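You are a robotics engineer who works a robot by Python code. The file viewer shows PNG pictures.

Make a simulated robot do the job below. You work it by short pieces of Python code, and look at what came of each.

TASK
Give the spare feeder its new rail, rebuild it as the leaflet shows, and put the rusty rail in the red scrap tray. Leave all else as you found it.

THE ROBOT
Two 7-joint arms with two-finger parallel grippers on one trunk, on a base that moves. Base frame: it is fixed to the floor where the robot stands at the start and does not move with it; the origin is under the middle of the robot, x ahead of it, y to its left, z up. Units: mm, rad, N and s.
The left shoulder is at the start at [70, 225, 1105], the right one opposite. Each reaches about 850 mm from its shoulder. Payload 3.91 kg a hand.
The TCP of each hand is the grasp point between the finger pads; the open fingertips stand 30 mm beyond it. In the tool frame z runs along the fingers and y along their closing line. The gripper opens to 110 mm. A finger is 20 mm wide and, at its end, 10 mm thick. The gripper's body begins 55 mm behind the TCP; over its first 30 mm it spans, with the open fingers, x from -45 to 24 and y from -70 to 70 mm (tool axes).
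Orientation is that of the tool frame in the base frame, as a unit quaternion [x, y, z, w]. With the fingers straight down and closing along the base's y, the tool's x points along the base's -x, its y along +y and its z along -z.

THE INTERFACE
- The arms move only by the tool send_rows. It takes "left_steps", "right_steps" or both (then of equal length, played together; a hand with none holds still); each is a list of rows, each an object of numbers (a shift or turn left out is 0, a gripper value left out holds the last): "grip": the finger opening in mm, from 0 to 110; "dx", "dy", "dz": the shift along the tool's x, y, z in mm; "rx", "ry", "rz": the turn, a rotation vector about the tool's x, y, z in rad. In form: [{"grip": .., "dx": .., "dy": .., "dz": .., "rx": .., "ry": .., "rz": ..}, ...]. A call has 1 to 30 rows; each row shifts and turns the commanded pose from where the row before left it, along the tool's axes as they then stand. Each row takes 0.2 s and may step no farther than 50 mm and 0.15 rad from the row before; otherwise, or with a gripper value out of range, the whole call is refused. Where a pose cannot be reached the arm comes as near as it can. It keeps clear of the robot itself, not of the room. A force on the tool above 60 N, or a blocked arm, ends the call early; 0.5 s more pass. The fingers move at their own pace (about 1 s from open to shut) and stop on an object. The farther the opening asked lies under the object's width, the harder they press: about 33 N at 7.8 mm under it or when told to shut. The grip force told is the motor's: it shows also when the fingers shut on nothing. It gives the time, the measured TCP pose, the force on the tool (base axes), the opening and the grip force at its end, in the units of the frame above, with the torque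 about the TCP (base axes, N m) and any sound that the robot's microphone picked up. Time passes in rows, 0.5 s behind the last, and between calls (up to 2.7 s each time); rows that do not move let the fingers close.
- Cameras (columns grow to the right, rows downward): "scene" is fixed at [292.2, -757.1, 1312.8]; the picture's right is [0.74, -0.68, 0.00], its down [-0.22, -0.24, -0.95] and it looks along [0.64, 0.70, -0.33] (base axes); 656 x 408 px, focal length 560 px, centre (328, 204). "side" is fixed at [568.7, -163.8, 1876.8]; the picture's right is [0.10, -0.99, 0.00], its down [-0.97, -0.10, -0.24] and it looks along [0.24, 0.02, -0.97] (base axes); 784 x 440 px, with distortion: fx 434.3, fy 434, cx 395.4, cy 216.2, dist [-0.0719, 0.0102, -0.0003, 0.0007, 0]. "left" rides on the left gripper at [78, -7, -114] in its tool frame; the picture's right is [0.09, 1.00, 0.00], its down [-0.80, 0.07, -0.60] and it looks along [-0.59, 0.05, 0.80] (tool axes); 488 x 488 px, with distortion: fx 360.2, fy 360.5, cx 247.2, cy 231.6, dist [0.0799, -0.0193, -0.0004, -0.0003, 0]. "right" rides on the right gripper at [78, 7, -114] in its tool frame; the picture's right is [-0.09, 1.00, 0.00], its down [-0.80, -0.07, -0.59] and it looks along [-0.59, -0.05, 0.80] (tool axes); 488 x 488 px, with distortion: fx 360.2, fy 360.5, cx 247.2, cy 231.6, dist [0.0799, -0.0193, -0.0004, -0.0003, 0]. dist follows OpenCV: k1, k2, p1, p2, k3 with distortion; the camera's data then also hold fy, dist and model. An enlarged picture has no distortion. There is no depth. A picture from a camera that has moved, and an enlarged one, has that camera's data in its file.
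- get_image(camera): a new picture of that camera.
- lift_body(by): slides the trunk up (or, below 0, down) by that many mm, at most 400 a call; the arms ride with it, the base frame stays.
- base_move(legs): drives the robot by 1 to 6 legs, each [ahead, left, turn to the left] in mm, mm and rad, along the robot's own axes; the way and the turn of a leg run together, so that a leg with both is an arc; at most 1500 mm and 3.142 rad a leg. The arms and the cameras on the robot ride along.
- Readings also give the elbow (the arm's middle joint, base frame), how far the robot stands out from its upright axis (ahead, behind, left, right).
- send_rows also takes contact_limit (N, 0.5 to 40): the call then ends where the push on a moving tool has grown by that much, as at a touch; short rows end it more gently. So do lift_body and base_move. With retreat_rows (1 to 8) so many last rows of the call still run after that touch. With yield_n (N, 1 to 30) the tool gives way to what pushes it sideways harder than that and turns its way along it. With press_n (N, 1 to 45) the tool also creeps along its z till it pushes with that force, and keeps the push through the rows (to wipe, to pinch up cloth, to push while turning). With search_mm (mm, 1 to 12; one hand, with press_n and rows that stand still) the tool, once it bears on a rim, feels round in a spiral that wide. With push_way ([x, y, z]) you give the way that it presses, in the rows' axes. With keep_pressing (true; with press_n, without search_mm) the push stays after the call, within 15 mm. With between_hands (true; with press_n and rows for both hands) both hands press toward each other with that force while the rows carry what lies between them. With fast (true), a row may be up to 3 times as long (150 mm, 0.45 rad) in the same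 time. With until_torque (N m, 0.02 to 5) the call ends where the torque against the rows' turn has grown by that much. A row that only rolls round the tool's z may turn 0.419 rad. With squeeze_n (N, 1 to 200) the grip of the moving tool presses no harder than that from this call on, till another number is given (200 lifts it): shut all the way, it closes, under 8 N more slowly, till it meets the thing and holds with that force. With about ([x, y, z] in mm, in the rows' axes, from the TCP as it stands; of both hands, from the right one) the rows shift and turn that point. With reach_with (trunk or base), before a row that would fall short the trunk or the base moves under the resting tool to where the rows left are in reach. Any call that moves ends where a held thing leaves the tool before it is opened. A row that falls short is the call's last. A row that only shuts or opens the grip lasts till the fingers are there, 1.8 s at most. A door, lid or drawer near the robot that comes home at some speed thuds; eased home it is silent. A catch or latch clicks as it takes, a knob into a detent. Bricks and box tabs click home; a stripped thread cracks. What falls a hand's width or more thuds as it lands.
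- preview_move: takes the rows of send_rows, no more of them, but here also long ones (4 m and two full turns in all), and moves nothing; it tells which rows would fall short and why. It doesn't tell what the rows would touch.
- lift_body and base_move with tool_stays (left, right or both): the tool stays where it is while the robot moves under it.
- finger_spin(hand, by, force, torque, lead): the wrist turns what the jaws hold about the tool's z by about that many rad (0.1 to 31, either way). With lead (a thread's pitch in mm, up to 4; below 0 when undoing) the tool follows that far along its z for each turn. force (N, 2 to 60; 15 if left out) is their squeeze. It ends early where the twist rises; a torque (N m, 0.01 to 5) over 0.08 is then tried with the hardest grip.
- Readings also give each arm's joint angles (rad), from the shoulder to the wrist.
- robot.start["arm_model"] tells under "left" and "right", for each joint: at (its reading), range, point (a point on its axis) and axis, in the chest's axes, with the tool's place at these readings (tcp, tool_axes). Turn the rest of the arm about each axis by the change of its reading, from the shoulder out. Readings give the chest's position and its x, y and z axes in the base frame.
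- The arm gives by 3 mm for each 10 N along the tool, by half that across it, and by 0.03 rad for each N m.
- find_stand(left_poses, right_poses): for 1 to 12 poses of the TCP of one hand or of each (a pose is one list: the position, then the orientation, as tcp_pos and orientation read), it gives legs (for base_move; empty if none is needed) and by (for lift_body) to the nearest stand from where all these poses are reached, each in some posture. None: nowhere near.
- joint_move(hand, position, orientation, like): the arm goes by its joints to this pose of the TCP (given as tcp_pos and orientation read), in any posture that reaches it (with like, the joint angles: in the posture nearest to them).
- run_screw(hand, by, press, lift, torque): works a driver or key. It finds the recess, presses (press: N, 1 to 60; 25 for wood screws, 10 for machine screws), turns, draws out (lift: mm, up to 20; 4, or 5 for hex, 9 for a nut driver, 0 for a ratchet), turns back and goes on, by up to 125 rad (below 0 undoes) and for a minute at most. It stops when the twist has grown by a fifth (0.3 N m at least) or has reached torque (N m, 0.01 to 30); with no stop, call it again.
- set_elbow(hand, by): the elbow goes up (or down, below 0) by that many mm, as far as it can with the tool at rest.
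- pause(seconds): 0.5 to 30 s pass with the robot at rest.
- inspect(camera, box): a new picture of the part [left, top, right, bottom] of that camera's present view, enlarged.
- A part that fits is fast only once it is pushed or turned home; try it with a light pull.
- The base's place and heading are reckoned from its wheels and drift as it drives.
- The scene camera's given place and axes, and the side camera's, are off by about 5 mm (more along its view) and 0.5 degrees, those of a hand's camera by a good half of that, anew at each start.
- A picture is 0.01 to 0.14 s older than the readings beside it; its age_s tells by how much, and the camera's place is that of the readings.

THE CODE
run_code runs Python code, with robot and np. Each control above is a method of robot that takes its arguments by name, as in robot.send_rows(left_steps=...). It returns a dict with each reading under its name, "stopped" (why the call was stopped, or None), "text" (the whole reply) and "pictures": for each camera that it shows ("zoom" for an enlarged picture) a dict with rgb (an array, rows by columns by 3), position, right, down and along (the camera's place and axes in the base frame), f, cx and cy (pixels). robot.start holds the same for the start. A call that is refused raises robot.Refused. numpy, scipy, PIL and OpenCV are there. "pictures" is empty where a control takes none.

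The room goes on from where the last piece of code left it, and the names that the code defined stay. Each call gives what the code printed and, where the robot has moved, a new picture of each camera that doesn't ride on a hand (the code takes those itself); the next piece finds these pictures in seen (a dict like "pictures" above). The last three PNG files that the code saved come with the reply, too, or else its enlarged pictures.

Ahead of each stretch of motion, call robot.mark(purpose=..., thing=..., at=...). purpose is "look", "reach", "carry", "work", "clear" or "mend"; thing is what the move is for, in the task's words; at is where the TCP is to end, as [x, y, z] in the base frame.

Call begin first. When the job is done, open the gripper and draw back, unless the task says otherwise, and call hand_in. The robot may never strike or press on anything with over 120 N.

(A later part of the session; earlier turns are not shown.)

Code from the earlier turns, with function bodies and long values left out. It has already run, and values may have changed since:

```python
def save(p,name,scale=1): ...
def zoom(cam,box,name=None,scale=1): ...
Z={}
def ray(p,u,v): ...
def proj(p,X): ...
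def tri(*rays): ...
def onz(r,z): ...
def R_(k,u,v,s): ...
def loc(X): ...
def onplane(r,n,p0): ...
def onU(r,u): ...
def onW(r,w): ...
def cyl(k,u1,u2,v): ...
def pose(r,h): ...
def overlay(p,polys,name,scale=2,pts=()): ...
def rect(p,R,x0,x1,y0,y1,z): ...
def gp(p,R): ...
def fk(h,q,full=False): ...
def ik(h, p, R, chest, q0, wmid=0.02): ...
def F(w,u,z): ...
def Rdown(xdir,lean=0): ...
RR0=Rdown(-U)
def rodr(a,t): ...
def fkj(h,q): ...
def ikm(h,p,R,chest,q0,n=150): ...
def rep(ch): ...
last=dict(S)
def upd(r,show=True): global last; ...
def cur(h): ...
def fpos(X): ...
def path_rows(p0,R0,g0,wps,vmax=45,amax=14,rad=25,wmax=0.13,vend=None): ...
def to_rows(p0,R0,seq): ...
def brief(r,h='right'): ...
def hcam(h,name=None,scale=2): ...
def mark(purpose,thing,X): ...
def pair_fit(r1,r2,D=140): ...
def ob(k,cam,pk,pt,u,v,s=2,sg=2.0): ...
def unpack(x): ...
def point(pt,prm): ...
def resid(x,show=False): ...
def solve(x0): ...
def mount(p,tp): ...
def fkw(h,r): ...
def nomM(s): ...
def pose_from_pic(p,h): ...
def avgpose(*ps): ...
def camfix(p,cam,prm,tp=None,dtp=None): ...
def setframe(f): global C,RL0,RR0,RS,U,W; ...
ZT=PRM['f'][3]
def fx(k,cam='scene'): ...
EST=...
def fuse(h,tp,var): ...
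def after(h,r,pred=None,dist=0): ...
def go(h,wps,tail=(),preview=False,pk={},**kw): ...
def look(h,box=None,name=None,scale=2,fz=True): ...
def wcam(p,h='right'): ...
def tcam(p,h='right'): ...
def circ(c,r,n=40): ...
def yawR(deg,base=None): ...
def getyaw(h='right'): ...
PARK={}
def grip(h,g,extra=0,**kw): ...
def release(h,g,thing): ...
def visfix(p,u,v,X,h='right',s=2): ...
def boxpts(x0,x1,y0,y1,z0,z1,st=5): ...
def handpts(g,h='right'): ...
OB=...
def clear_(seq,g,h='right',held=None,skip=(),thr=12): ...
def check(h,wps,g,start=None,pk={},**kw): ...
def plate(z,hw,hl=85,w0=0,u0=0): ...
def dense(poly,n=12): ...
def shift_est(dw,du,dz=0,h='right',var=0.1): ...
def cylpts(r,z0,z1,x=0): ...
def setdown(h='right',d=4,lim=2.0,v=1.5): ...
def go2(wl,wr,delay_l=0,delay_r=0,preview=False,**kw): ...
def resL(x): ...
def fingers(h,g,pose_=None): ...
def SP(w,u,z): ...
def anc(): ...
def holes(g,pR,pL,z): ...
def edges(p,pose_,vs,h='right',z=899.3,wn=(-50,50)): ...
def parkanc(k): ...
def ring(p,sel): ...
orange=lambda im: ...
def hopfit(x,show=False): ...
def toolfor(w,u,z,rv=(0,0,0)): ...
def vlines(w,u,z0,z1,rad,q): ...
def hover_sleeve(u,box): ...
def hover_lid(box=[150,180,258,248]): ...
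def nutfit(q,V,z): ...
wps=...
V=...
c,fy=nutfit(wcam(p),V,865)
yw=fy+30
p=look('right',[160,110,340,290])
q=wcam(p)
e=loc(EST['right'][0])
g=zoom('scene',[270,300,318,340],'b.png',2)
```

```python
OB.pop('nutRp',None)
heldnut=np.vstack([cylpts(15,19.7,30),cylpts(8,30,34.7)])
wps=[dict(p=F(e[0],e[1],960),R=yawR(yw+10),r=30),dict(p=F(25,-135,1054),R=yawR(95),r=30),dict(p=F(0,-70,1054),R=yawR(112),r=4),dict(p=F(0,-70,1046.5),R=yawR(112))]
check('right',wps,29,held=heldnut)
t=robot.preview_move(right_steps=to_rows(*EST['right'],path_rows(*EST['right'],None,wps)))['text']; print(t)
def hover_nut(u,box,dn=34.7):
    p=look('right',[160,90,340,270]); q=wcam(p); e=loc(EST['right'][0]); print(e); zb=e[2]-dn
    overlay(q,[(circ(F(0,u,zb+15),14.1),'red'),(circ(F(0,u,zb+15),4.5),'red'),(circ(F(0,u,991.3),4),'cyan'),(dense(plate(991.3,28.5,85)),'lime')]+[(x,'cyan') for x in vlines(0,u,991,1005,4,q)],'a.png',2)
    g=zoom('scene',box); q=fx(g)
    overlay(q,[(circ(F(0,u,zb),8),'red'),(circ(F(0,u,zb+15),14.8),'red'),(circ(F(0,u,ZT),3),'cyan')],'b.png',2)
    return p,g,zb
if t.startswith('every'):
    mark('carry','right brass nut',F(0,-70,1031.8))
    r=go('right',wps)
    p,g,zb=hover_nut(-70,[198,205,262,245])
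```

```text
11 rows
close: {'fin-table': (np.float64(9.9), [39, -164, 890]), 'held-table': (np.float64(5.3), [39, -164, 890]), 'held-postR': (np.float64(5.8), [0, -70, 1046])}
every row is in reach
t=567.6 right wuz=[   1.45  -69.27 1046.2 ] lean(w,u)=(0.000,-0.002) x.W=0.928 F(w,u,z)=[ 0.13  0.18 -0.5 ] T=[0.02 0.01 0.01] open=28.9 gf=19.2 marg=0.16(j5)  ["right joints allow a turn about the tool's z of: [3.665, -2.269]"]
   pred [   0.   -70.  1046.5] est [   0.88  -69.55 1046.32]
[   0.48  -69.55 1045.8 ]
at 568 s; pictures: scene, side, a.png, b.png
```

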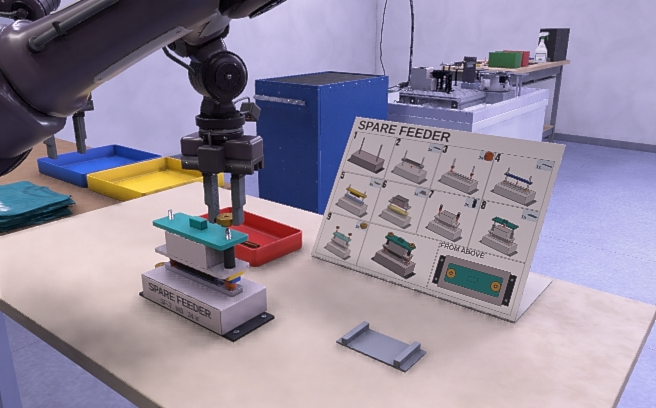

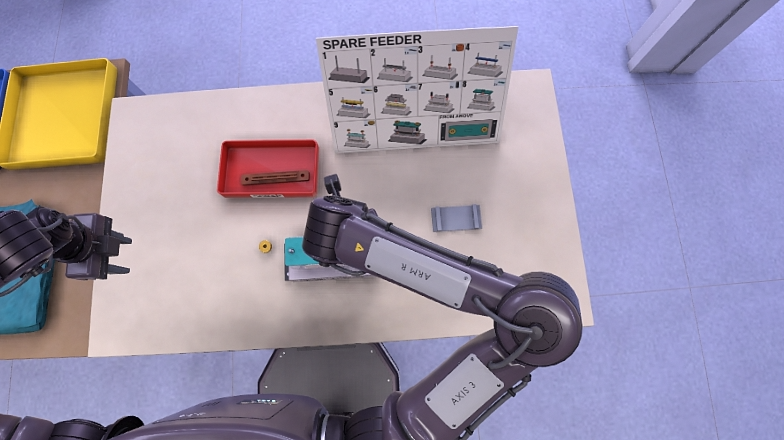

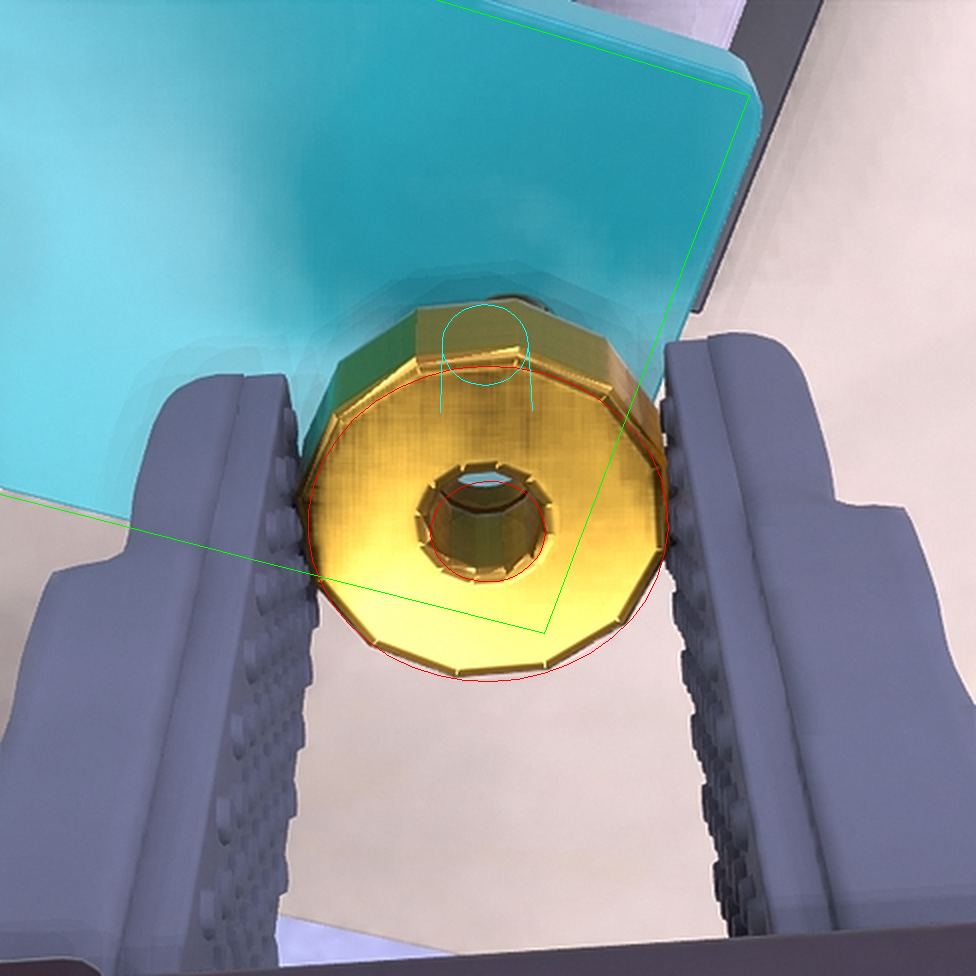

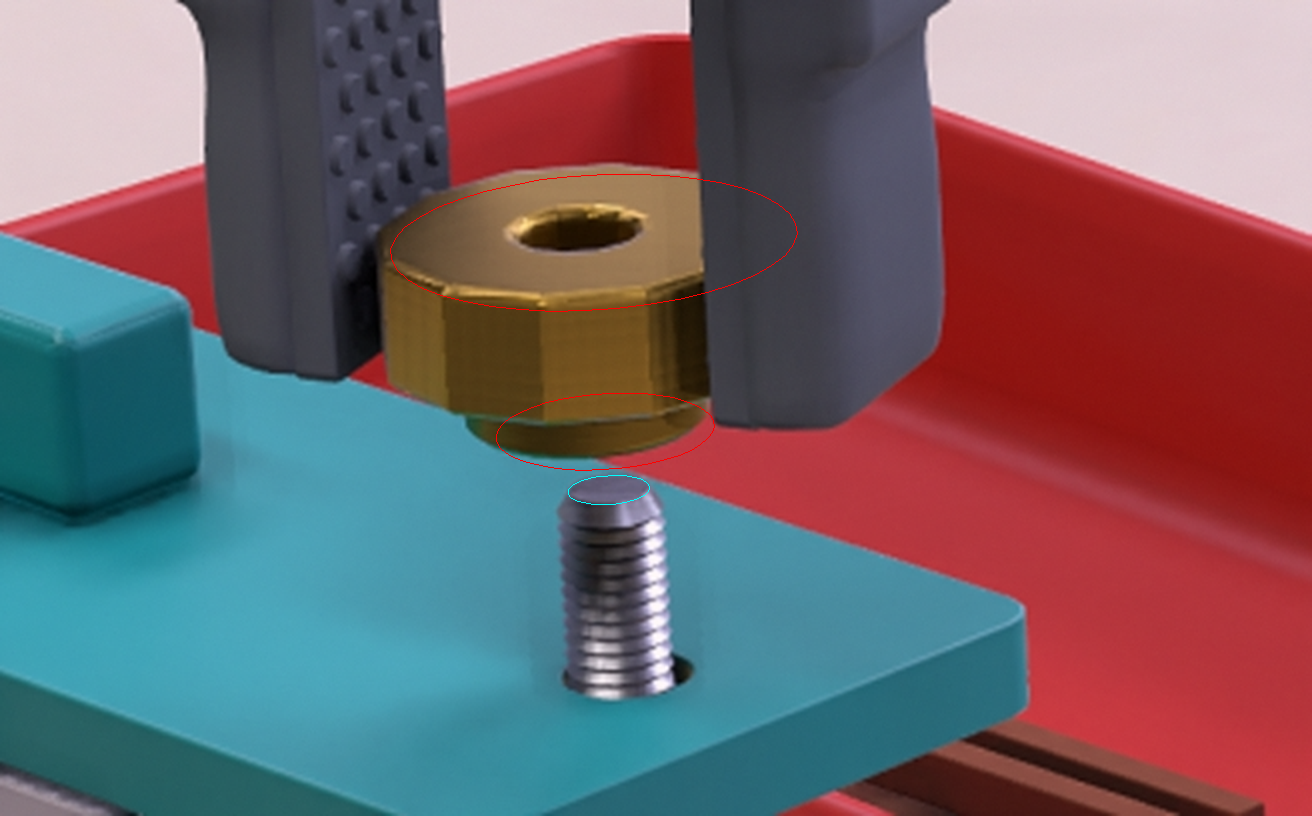

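```python
e=loc(EST['right'][0]); w,u=e[0]-0.0,e[1]-1.85
Rn=EST['right'][1]
r=go('right',[dict(p=F(w,u,e[2]-2),R=Rn,v=2.5,r=0.1),dict(p=F(w,u,e[2]-16.5),R=Rn,v=2)],contact_limit=3)
p,g,zb=hover_nut(-70,[198,205,262,245])
```

```text
t=570.1 right wuz=[   0.9   -70.69 1031.9 ] lean(w,u)=(0.002,0.000) x.W=0.929 F(w,u,z)=[-1.33  1.14 -1.1 ] T=[-0.02 -0.04 -0.03] open=28.9 gf=19.2 marg=0.18(j5) stopped in row 9 (right hand): the force on the tool changed by as much as was asked; the commanded pose now lies on the row's line, as far along as the tool got ["right joints allow a turn about the tool's z of: [3.665, -2.269]", "stopped in row 9 (right hand): the force on the tool changed by as much as was asked; the commanded pose now lies on the row's line, as far along as the tool got"]
   pred [   0.48  -71.4  1029.3 ] est [   0.9   -70.69 1031.9 ]
[   0.78  -70.57 1031.52]
at 570 s; pictures: scene, side, a.png, b.png
```

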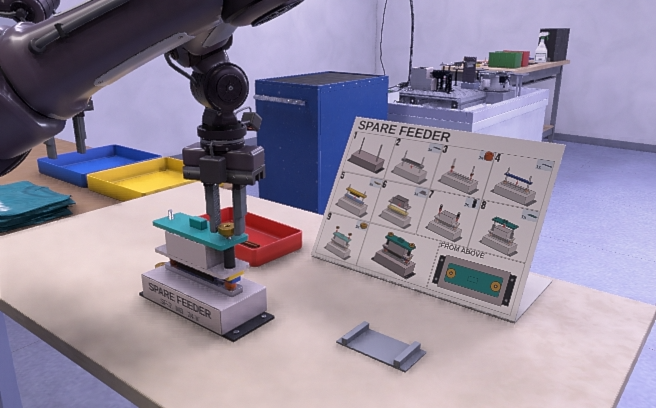

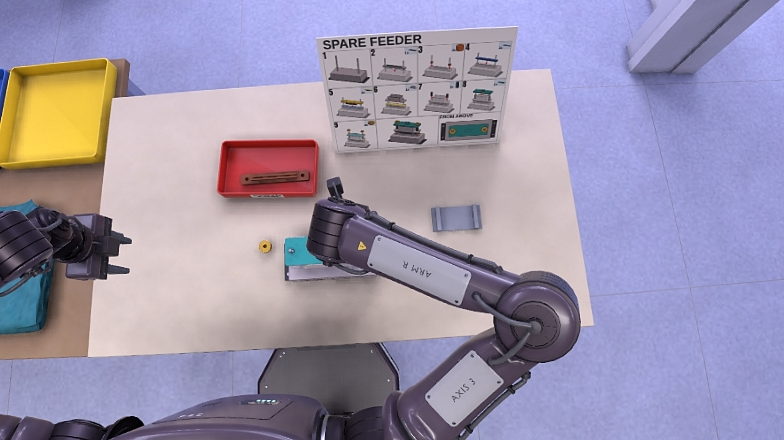

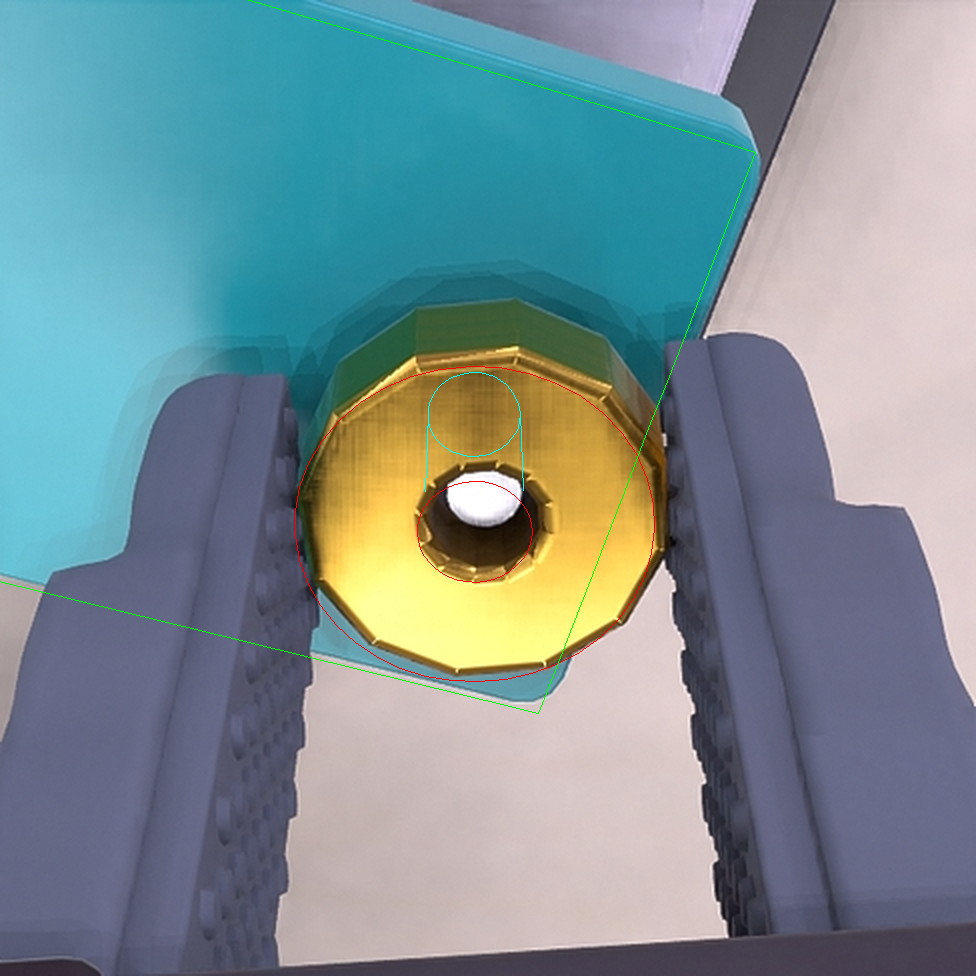

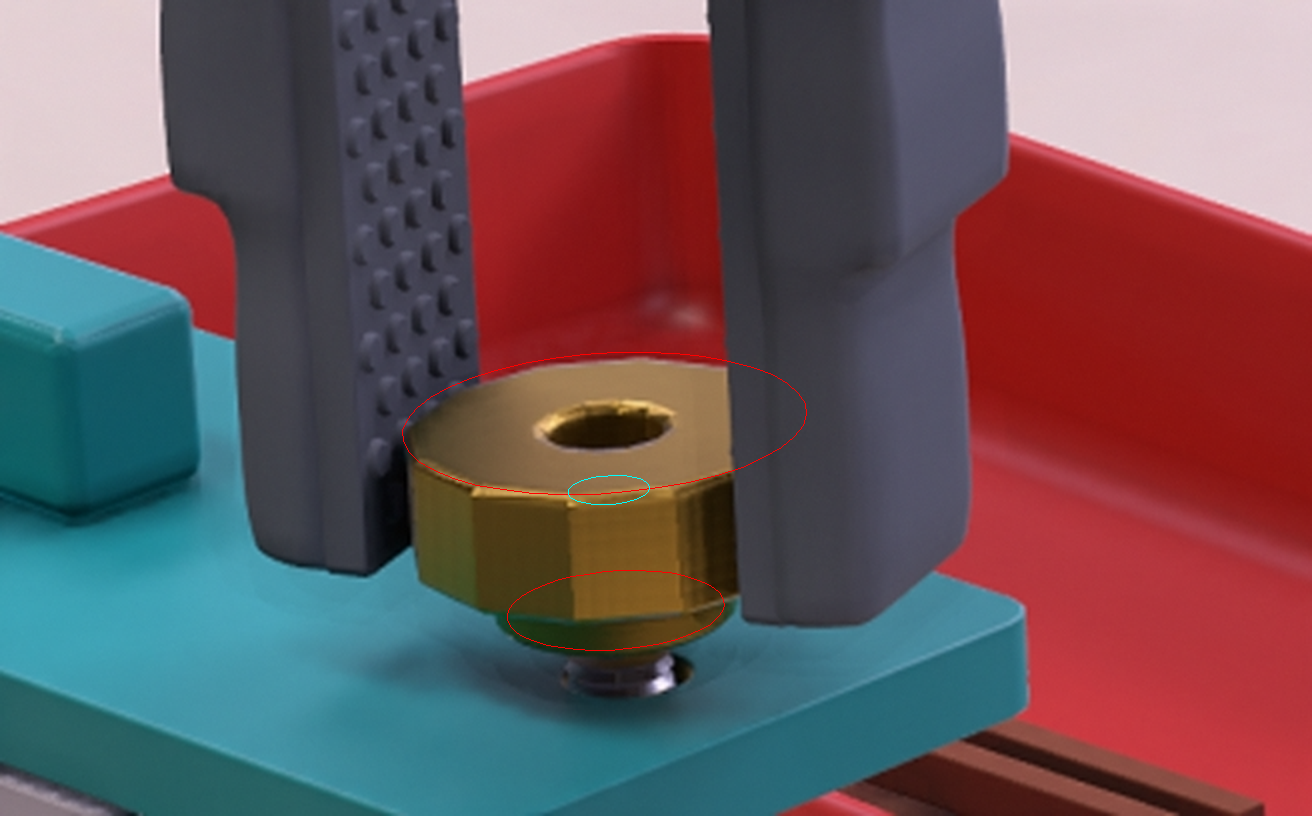

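```python
mark('work','right brass nut',F(0,-70,1026))
r=robot.finger_spin(hand='right',by=31,force=15,torque=0.5,lead=1.25); after('right',r); print(r['text'])
print(getyaw())
p=look('right',[160,90,340,270],'a.png',2)
g=zoom('scene',[198,205,262,245]); q=fx(g)
overlay(q,[(circ(F(0,-70,1006.3),14.8),'red'),(circ(F(0,-70,1011.9),14.8),'yellow'),(circ(F(0,-70,ZT),3),'cyan')],'b.png',2)
```

```text
t=629.8 right wuz=[   0.67  -69.64 1029.6 ] lean(w,u)=(-0.002,-0.010) x.W=-0.981 F(w,u,z)=[-0.76 -0.28  0.9 ] T=[-0.02  0.   -0.02] open=44.8 gf=0.0 marg=0.00(j5)  ['fingers rolled: 19.024', 'strokes: 7']
time_s: 629.8
left_tcp_pos: [635.5, 384.8, 1079.4]
left_orientation: [0.646, 0.763, -0.003, 0.003]
left_wrist_force: [-0.2, -0.2, -0.5]
left_mean force: [-0.09, -0.16, 0.0]
left_ft_torque: [-0.01, 0.0, -0.01]
left_gripper_width: 47.8
left_grip_force: 0.2
left_joint angles: [2.531, 0.969, -2.306, 2.101, -1.408, 0.478, 0.977]
left_elbow: [380.4, 539.6, 1368.0]
right_tcp_pos: [713.9, -68.6, 1029.6]
right_orientation: [-0.182, 0.983, -0.005, -0.001]
right_wrist_force: [-0.7, -0.4, 0.9]
right_mean force: [-0.01, -0.2, -0.36]
right_ft_torque: [-0.02, 0.0, -0.02]
right_gripper_width: 44.8
right_grip_force: 0.0
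right_joint angles: [2.047, 0.852, -1.887, 2.103, -1.464, 0.286, 2.592]
right_elbow: [609.3, -336.1, 1315.6]
trunk travel left (down, up): [-721.0, 219.0]
robot x, y, heading: [276.1, 50.8, 0.171]
stands out: [464.0, 265.0, 543.0, 509.0]
chest position: [282.9, 51.8, 1225.4]
chest axes: [[0.9857, 0.1684, -0.0036], [-0.1684, 0.9857, -0.0003], [0.0035, 0.0009, 1.0]]
fingers rolled: 19.024
strokes: 7
-78.75847960785289
at 630 s; pictures: scene, side, a.png, b.png
```

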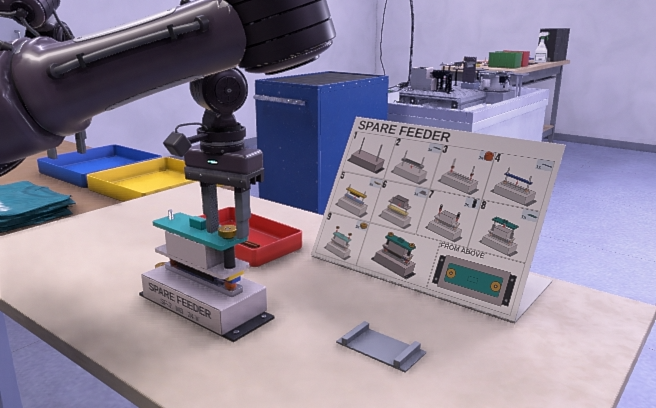

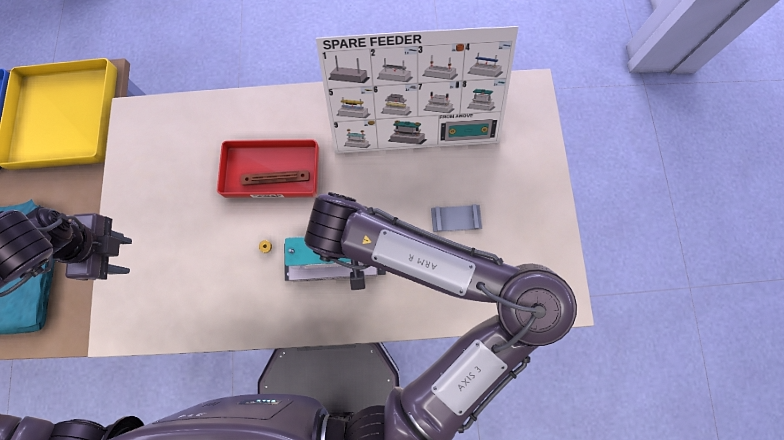

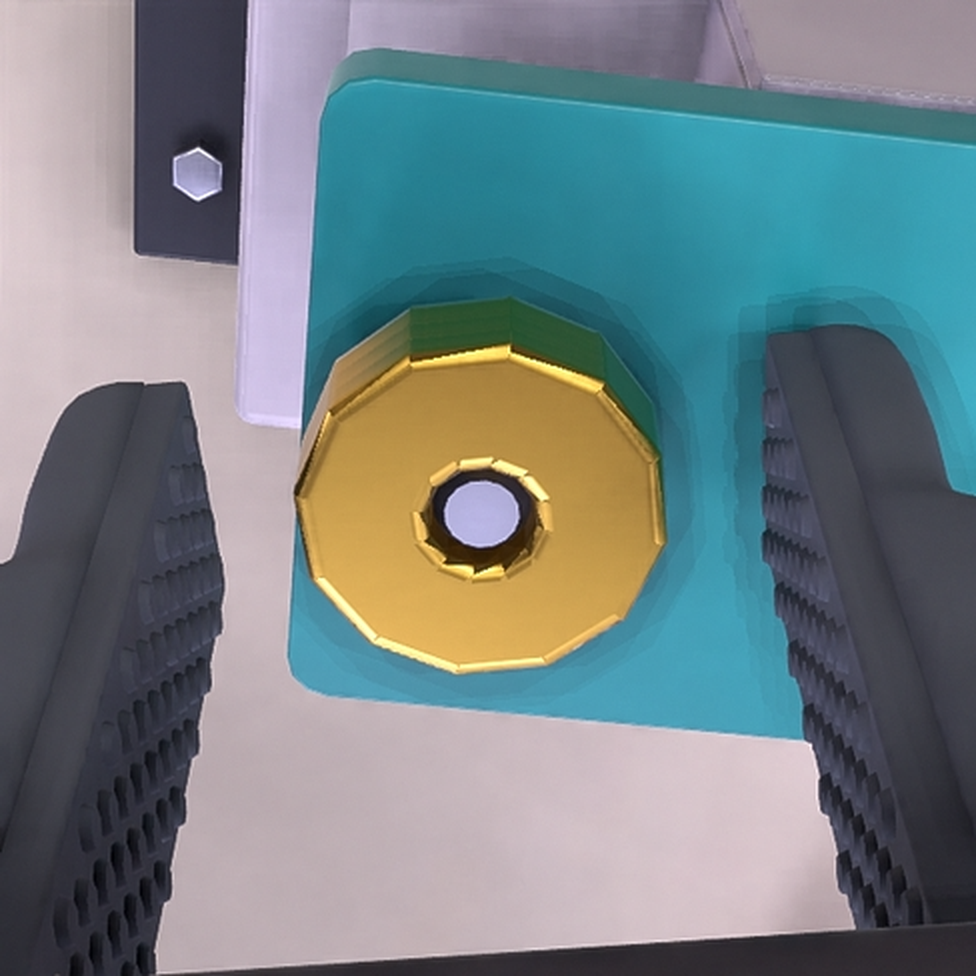

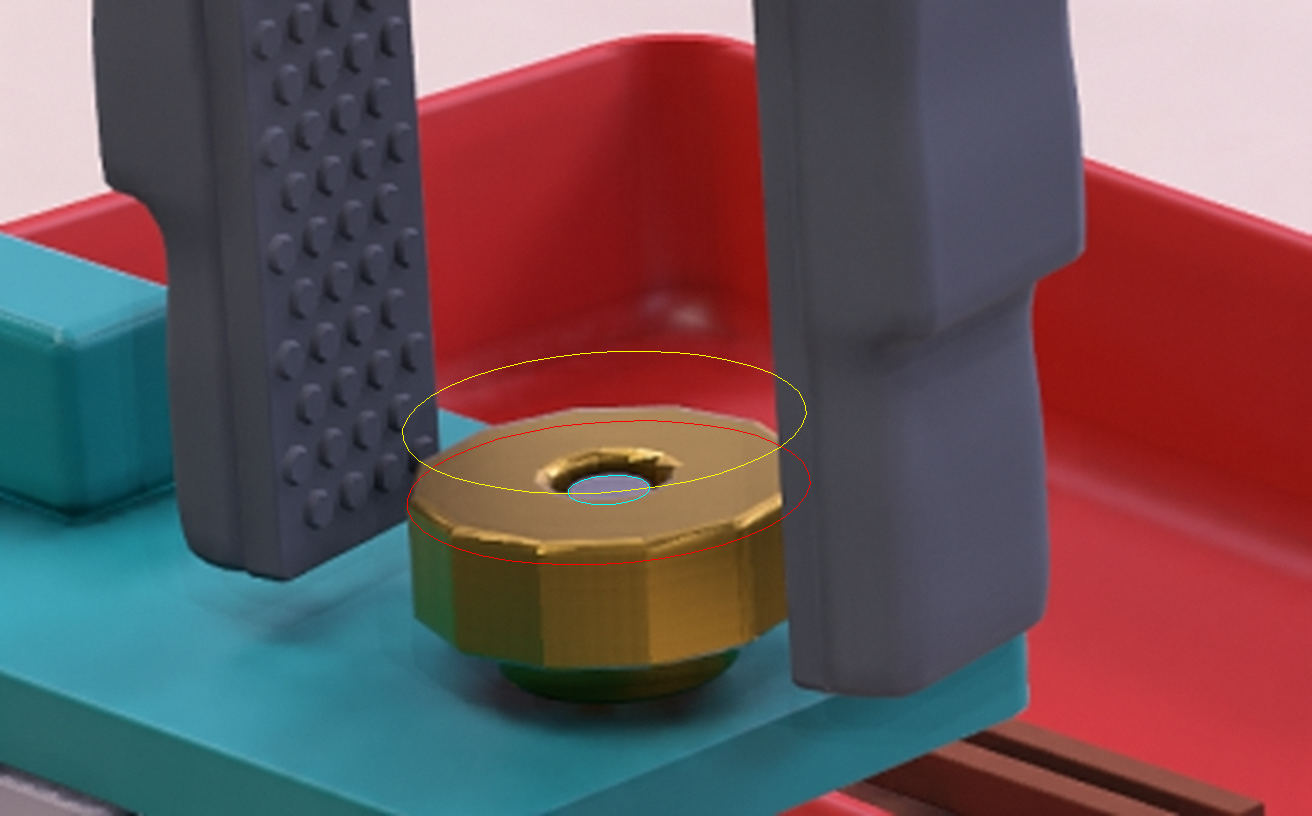

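```python
r=robot.finger_spin(hand='right',by=16,force=15,torque=0.5,lead=1.25); after('right',r); print(r['text'][-400:]); print(r['stopped'])
print(getyaw())
p=look('right',[160,90,340,270],'a.png',2)
g=zoom('scene',[198,205,262,245]); q=fx(g)
overlay(q,[(circ(F(0,-70,1006.3),14.8),'red'),(circ(F(0,-70,991.3),8.8),'yellow'),(circ(F(0,-70,ZT),3),'cyan')],'b.png',2)
```

```text
t=674.6 right wuz=[   0.61  -69.43 1027.4 ] lean(w,u)=(-0.004,-0.007) x.W=0.934 F(w,u,z)=[ 0.29 -0.66  0.1 ] T=[-0.02  0.01  0.08] open=44.6 gf=0.1 marg=-0.01(j5) it turns too hard, or the strokes slip, at about 0.35 N m ['fingers rolled: 6.528', 'strokes: 5', 'stopped: it turns too hard, or the strokes slip, at about 0.35 N m']
.003]
right_elbow: [610.5, -338.5, 1315.4]
trunk travel left (down, up): [-721.0, 219.0]
robot x, y, heading: [276.1, 50.8, 0.171]
stands out: [507.0, 265.0, 543.0, 510.0]
chest position: [282.9, 51.8, 1225.4]
chest axes: [[0.9857, 0.1684, -0.0036], [-0.1684, 0.9857, -0.0003], [0.0035, 0.0009, 1.0]]
fingers rolled: 6.528
strokes: 5
stopped: it turns too hard, or the strokes slip, at about 0.35 N m
it turns too hard, or the strokes slip, at about 0.35 N m
69.1274366304052
at 675 s; pictures: scene, side, a.png, b.png
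```

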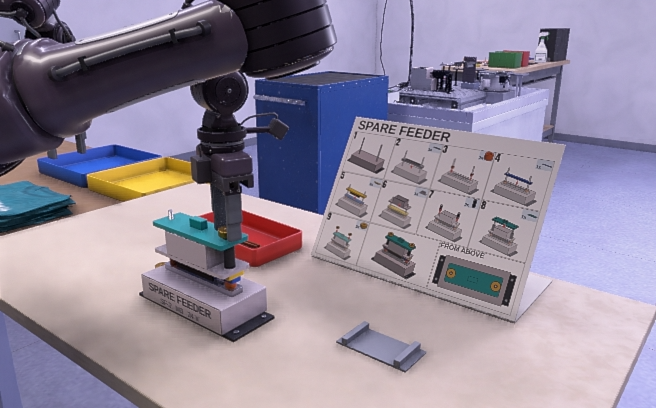

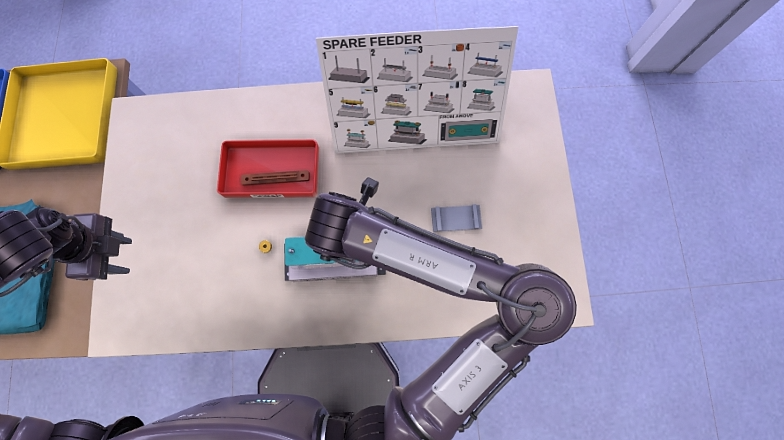

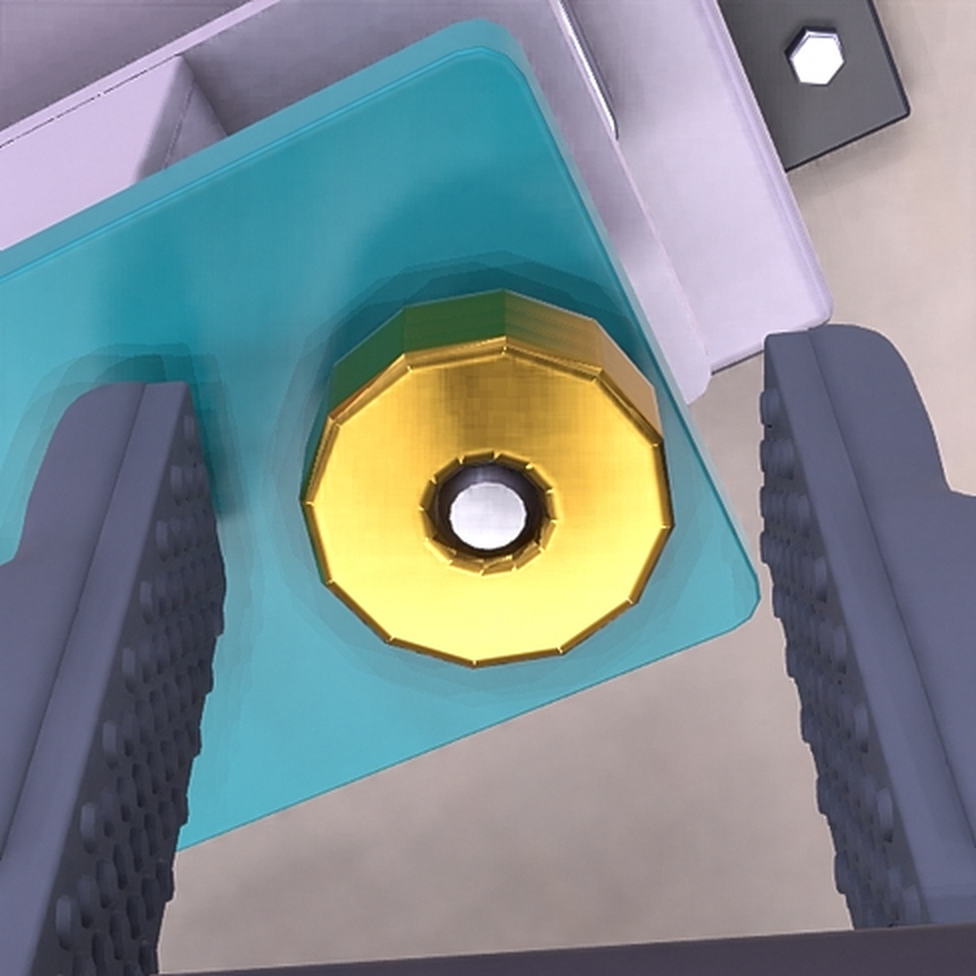

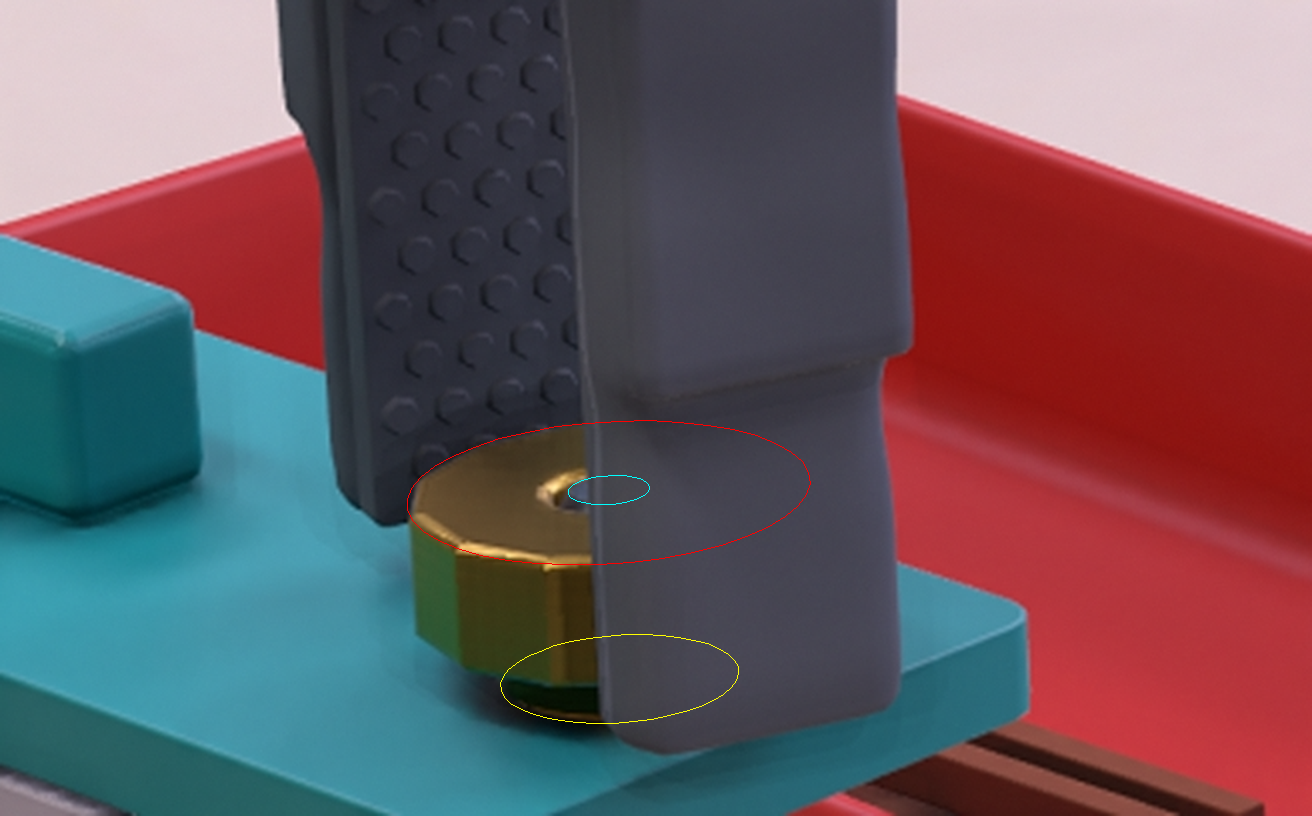

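```python
print(list(Z.keys()))
N=loc(PARK['nutL'][0]); print(N)
gs=zoom('side',[245,228,285,264]); q=fx(gs,'side')
overlay(q,[(circ(F(N[0],N[1],865),15),'red'),(circ(F(N[0],N[1],865),4),'red')],'c.png',2)
pl=robot.inspect(camera='left',box=[235,235,295,295])['pictures']['zoom']; save(pl,'b.png',2)
print(last['right_joint angles'] if 'right_joint angles' in last else last.keys())
print([ (j['range']) for j in robot.start['arm_model']['right']['joints']] if 'joints' in robot.start['arm_model']['right'] else robot.start['arm_model']['right'].keys())
```

```text
['s1', 's2', 's3', 't1', 't2', 's4', 'g1', 'g2', 'h0a', 'h0b', 'h0c', 'h1a', 'h1b', 'h1c', 'G0', 'G1', 'G1b', 'h2', 'G2', 'h3', 'G3', 'h4', 'G4', 'nutRpark', 'G5', 'nutRpark2', 'h5', 'G6', 'nutLgrip', 'nutLpark', 'nutLpark2', 'lid0', 'G7', 'lid1', 'lidpark', 'G8', 't5', 'lidpark2', 'slR0', 'slR1', 'slRpark', 'slRpark2', 'slL0', 'slL1', 'slLpark', 'slLpark2', 'hop0', 'hop1', 'hoppark', 'hoppark2', 'l0', 'l1', 'GL1', 'l1b', 'l1c', 'yel0', 'yel1', 'yelG', 'yel2', 'GB0', 'blue0', 'blue1', 'blueG', 'bluepark', 'GS0', 'bluepark2', 'spL0', 'spL1', 'spL2', 'spLpark', 'spLpark2', 'spR0', 'spR1', 'spRpark', 'spRpark2', 'rail0', 'rail1', 'railtray', 'new0', 'newG0', 'new1', 'new2', 'newG2', 'new3', 'spR3', 'spR4', 'spR5', 'spR5b', 'spRG', 'spL3', 'spL4', 'spL5b', 'blue3', 'blue4', 'blue5', 'blueG2', 'yel3', 'yelG2', 'yelG3', 'hop3', 'hop4', 'hop5', 'hopG2', 'hop6', 'hop7', 'hop8', 'hopG3', 'slL3', 'slL5', 'slLG', 'lidgrip', 'nutRgrip']
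[ 39.51 164.97 884.1 ]
[2.025, 0.857, -1.864, 2.101, -1.478, 0.279, 0.003]
dict_keys(['at', 'range', 'point', 'axis', 'slides', 'tcp', 'tool_axes'])
at 675 s; pictures: c.png, b.png
```

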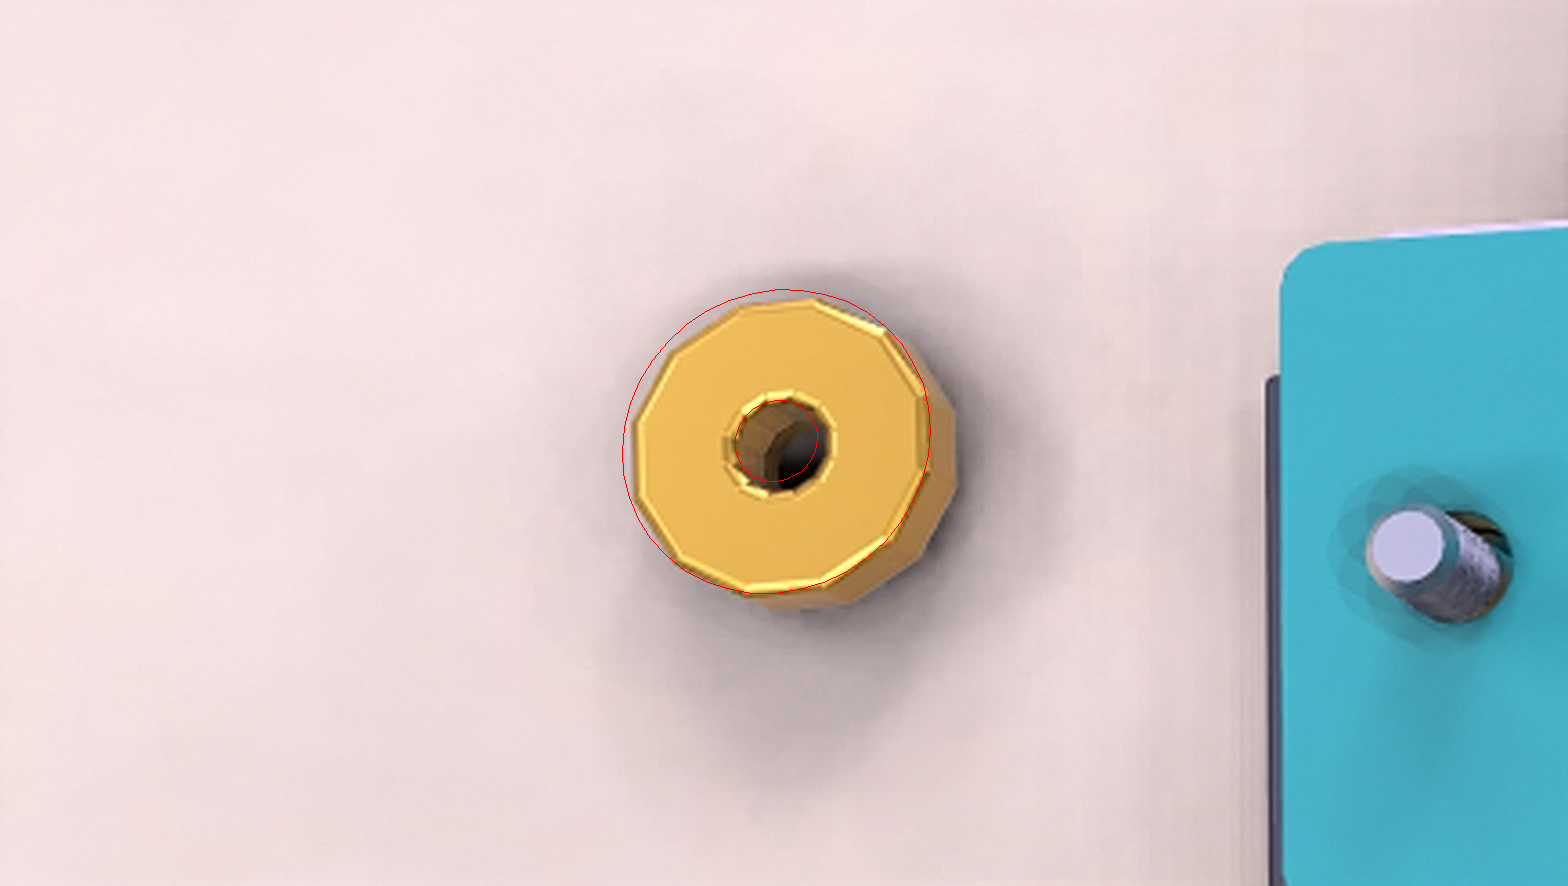

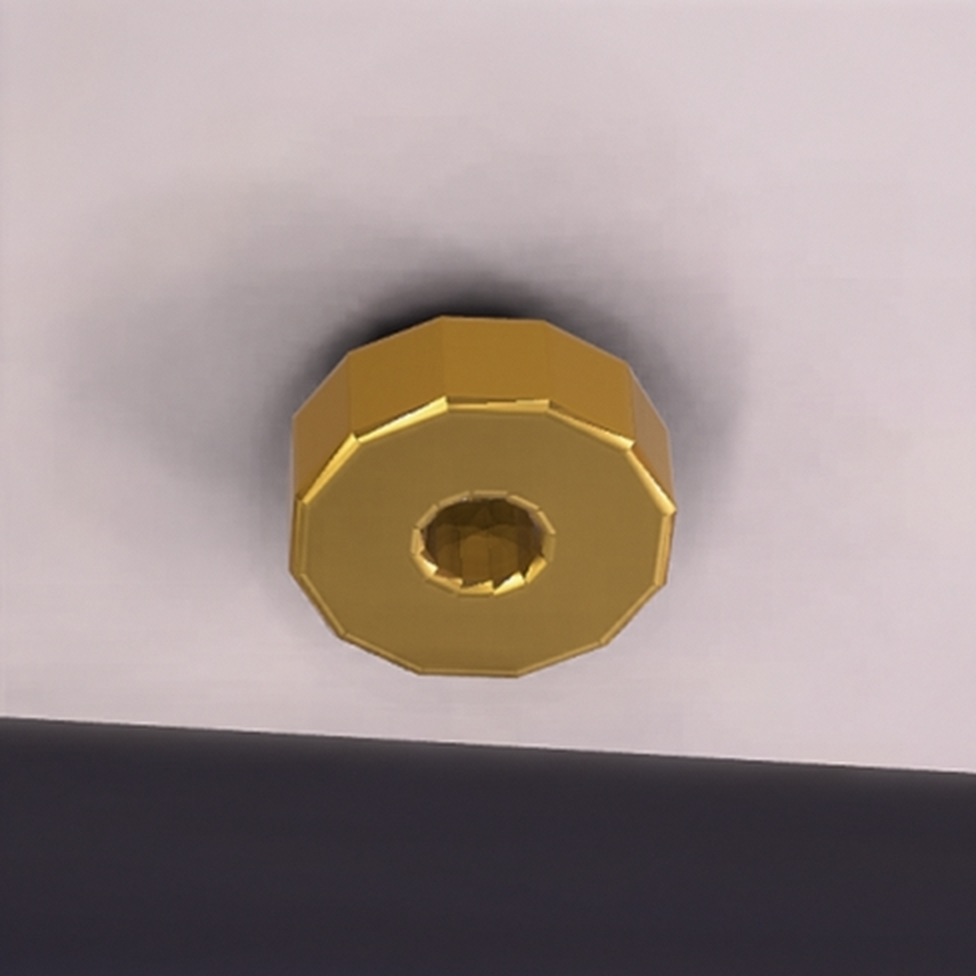

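```python
V=[(743,312),(812,306),(878,334),(916,396),(917,469),(884,537),(819,580),(747,586),(683,557),(642,497),(640,425),(676,356)]
c,fy=nutfit(fx(gs,'side'),V,865)
for k in ['s1','s2','s3','s4','g1','g2','G0','G1','G1b']:
    v=Z[k]; v=v[0] if isinstance(v,tuple) else v
    print(k,v['rgb'].shape,v['f'],v['cx'],v['cy'],np.round(v['position']))
print(robot.start['arm_model']['right']['range'])
OB['nutR']=(-15,15,-85,-55,991,1006.5)
e=loc(EST['right'][0]); y0=getyaw()
for yw in [fy+30,fy+60,fy+90]:
    wps=[dict(p=F(e[0],e[1],1052),R=yawR(y0),g=42,r=12),dict(p=F(22,125,1052),R=yawR(yw),r=35),dict(p=F(c[0],c[1],990),R=yawR(yw),r=25),dict(p=F(c[0],c[1],903),R=yawR(yw))]
    check('right',wps,42)
    print(yw,robot.preview_move(right_steps=to_rows(*EST['right'],path_rows(*EST['right'],None,wps)))['text'])
    check('right',[dict(p=F(c[0],c[1],884),R=yawR(yw))],42,start=(F(c[0],c[1],903),yawR(yw)),thr=25)
```

```text
centre [ 38.93 164.68] radius [14.  14.  14.1 13.8 13.7 14.  14.  13.9 13.9 14.  13.9 14. ] vertex phase -13.056318297749419 flat yaw 1.943681702250581
s1 (408, 656, 3) 3362.9 1084.0 24.0 [ 292. -757. 1313.]
s2 (408, 656, 3) 3362.9 1084.0 -204.0 [ 292. -757. 1313.]
s3 (408, 656, 3) 2535.7 873.2 -259.7 [ 292. -757. 1313.]
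s4 (408, 656, 3) 3049.0 17.9 -549.4 [ 292. -757. 1313.]
g1 (408, 656, 3) 1039.4 608.3 211.4 [ 292. -757. 1313.]
g2 (443, 784, 3) 1513.1 1369.7 -399.8 [ 569. -164. 1877.]
G0 (408, 656, 3) 1829.4 680.5 665.9 [ 292. -757. 1313.]
G1 (408, 656, 3) 1759.1 635.6 263.6 [ 292. -757. 1313.]
G1b (408, 656, 3) 3518.1 974.5 150.6 [ 292. -757. 1313.]
[[-1.15192, 2.96706], [-0.40143, 2.56563], [-2.56563, 2.56563], [0.03491, 2.51327], [-1.46608, 1.46608], [-2.00713, 2.00713], [-3.00197, 3.00197]]
12 rows
close: {'fin-lid': (np.float64(10.9), [0, -69, 1032]), 'fin-nutR': (np.float64(1.6), [0, -69, 1032]), 'fin-nutLp': (np.float64(8.0), [38, 164, 903])}
31.94368170225058 every row is in reach
2 rows
close: {'fin-plate': (np.float64(19.8), [38, 164, 884]), 'fin-nutLp': (np.float64(0.7), [38, 164, 892]), 'fin-table': (np.float64(3.7), [38, 164, 884])}
11 rows
close: {'fin-lid': (np.float64(11.1), [0, -69, 1032]), 'fin-nutR': (np.float64(1.6), [0, -69, 1032]), 'fin-postR': (np.float64(11.7), [1, -61, 1045]), 'fin-nutLp': (np.float64(8.0), [38, 164, 903])}
61.94368170225058 every row is in reach
2 rows
close: {'fin-plate': (np.float64(12.6), [38, 164, 884]), 'fin-nutLp': (np.float64(0.4), [38, 164, 892]), 'fin-table': (np.float64(3.7), [38, 164, 884]), 'body-hopf': (np.float64(19.6), [38, 164, 884]), 'body-lid': (np.float64(19.6), [38, 164, 897]), 'body-yellow': (np.float64(24.2), [38, 164, 884])}
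11 rows
close: {'fin-lid': (np.float64(11.1), [0, -69, 1032]), 'fin-nutR': (np.float64(1.6), [0, -69, 1032]), 'fin-postR': (np.float64(11.7), [1, -61, 1045]), 'fin-nutLp': (np.float64(9.6), [38, 164, 903])}
91.94368170225059 every row is in reach
2 rows
close: {'fin-plate': (np.float64(13.4), [38, 164, 884]), 'fin-nutLp': (np.float64(5.3), [38, 164, 892]), 'fin-table': (np.float64(3.7), [38, 164, 884]), 'body-hopf': (np.float64(22.9), [38, 164, 884]), 'body-lid': (np.float64(22.9), [38, 164, 897]), 'body-yellow': (np.float64(23.0), [38, 164, 884])}
at 675 s; pictures: scene, side
```

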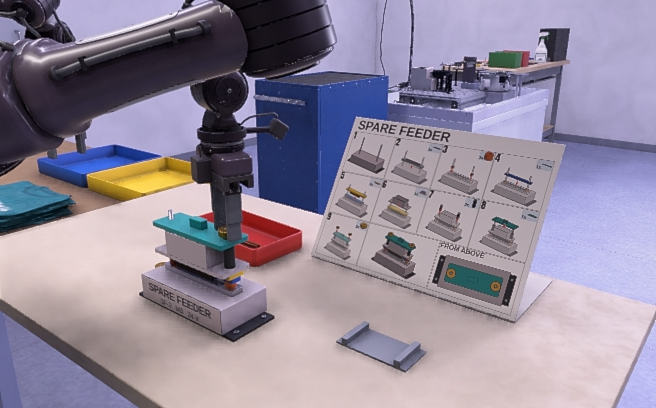

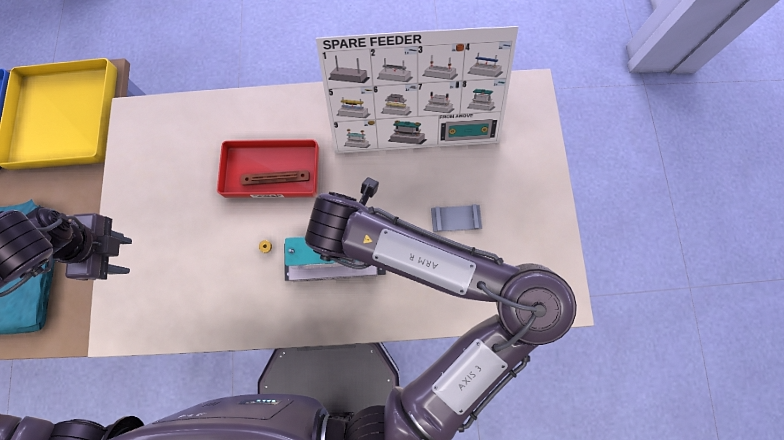

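```python
yw=fy+60
mark('reach','left brass nut',F(c[0],c[1],884))
wps=[dict(p=F(e[0],e[1],1056),R=yawR(y0),r=12),dict(p=F(22,128,1054),R=yawR(yw),r=35),dict(p=F(c[0],c[1],990),R=yawR(yw),r=25),dict(p=F(c[0],c[1],903),R=yawR(yw))]
for s_ in path_rows(*EST['right'],None,wps): print(np.round(loc(s_[0]),1))
t=robot.preview_move(right_steps=to_rows(*EST['right'],path_rows(*EST['right'],None,wps)))['text']; print(t)
if t.startswith('every'):
    r=go('right',wps)
    p=look('right',[160,80,340,260]); q=wcam(p); print(loc(EST['right'][0]),getyaw())
    overlay(q,[(circ(F(c[0],c[1],865),14),'red'),(circ(F(c[0],c[1],865),4.5),'red')],'a.png',2)
    g=robot.inspect(camera='scene',box=[115,175,245,256])['pictures']['zoom']; save(g,'b.png',2)
    save(Z['s1'],'c.png',2)
```

```text
[   0.8  -69.9 1037.3]
[   1.6  -61.8 1055.5]
[   5.3  -27.9 1055.6]
[   9.7   13.3 1055.2]
[  14.1   54.6 1054.7]
[  18.6   95.9 1054.3]
[  25.5  133.1 1039.6]
[  34.6  155.3 1005.9]
[ 38.9 164.7 966.4]
[ 38.9 164.7 933.3]
[ 38.9 164.7 912.2]
[ 38.9 164.7 903. ]
every row is in reach
t=677.5 right wuz=[ 38.63 164.61 904.5 ] lean(w,u)=(0.002,-0.007) x.W=0.884 F(w,u,z)=[ 0.06 -0.21  0.  ] T=[-0.02  0.01  0.04] open=44.6 gf=0.1 marg=0.39(j2)  ["right joints allow a turn about the tool's z of: [2.618, -2.793]"]
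   pred [ 38.93 164.68 903.  ] est [ 38.71 164.63 904.14]
[ 38.42 164.9  904.05] 62.07517787443383
at 678 s; pictures: scene, side, a.png, b.png, c.png
```

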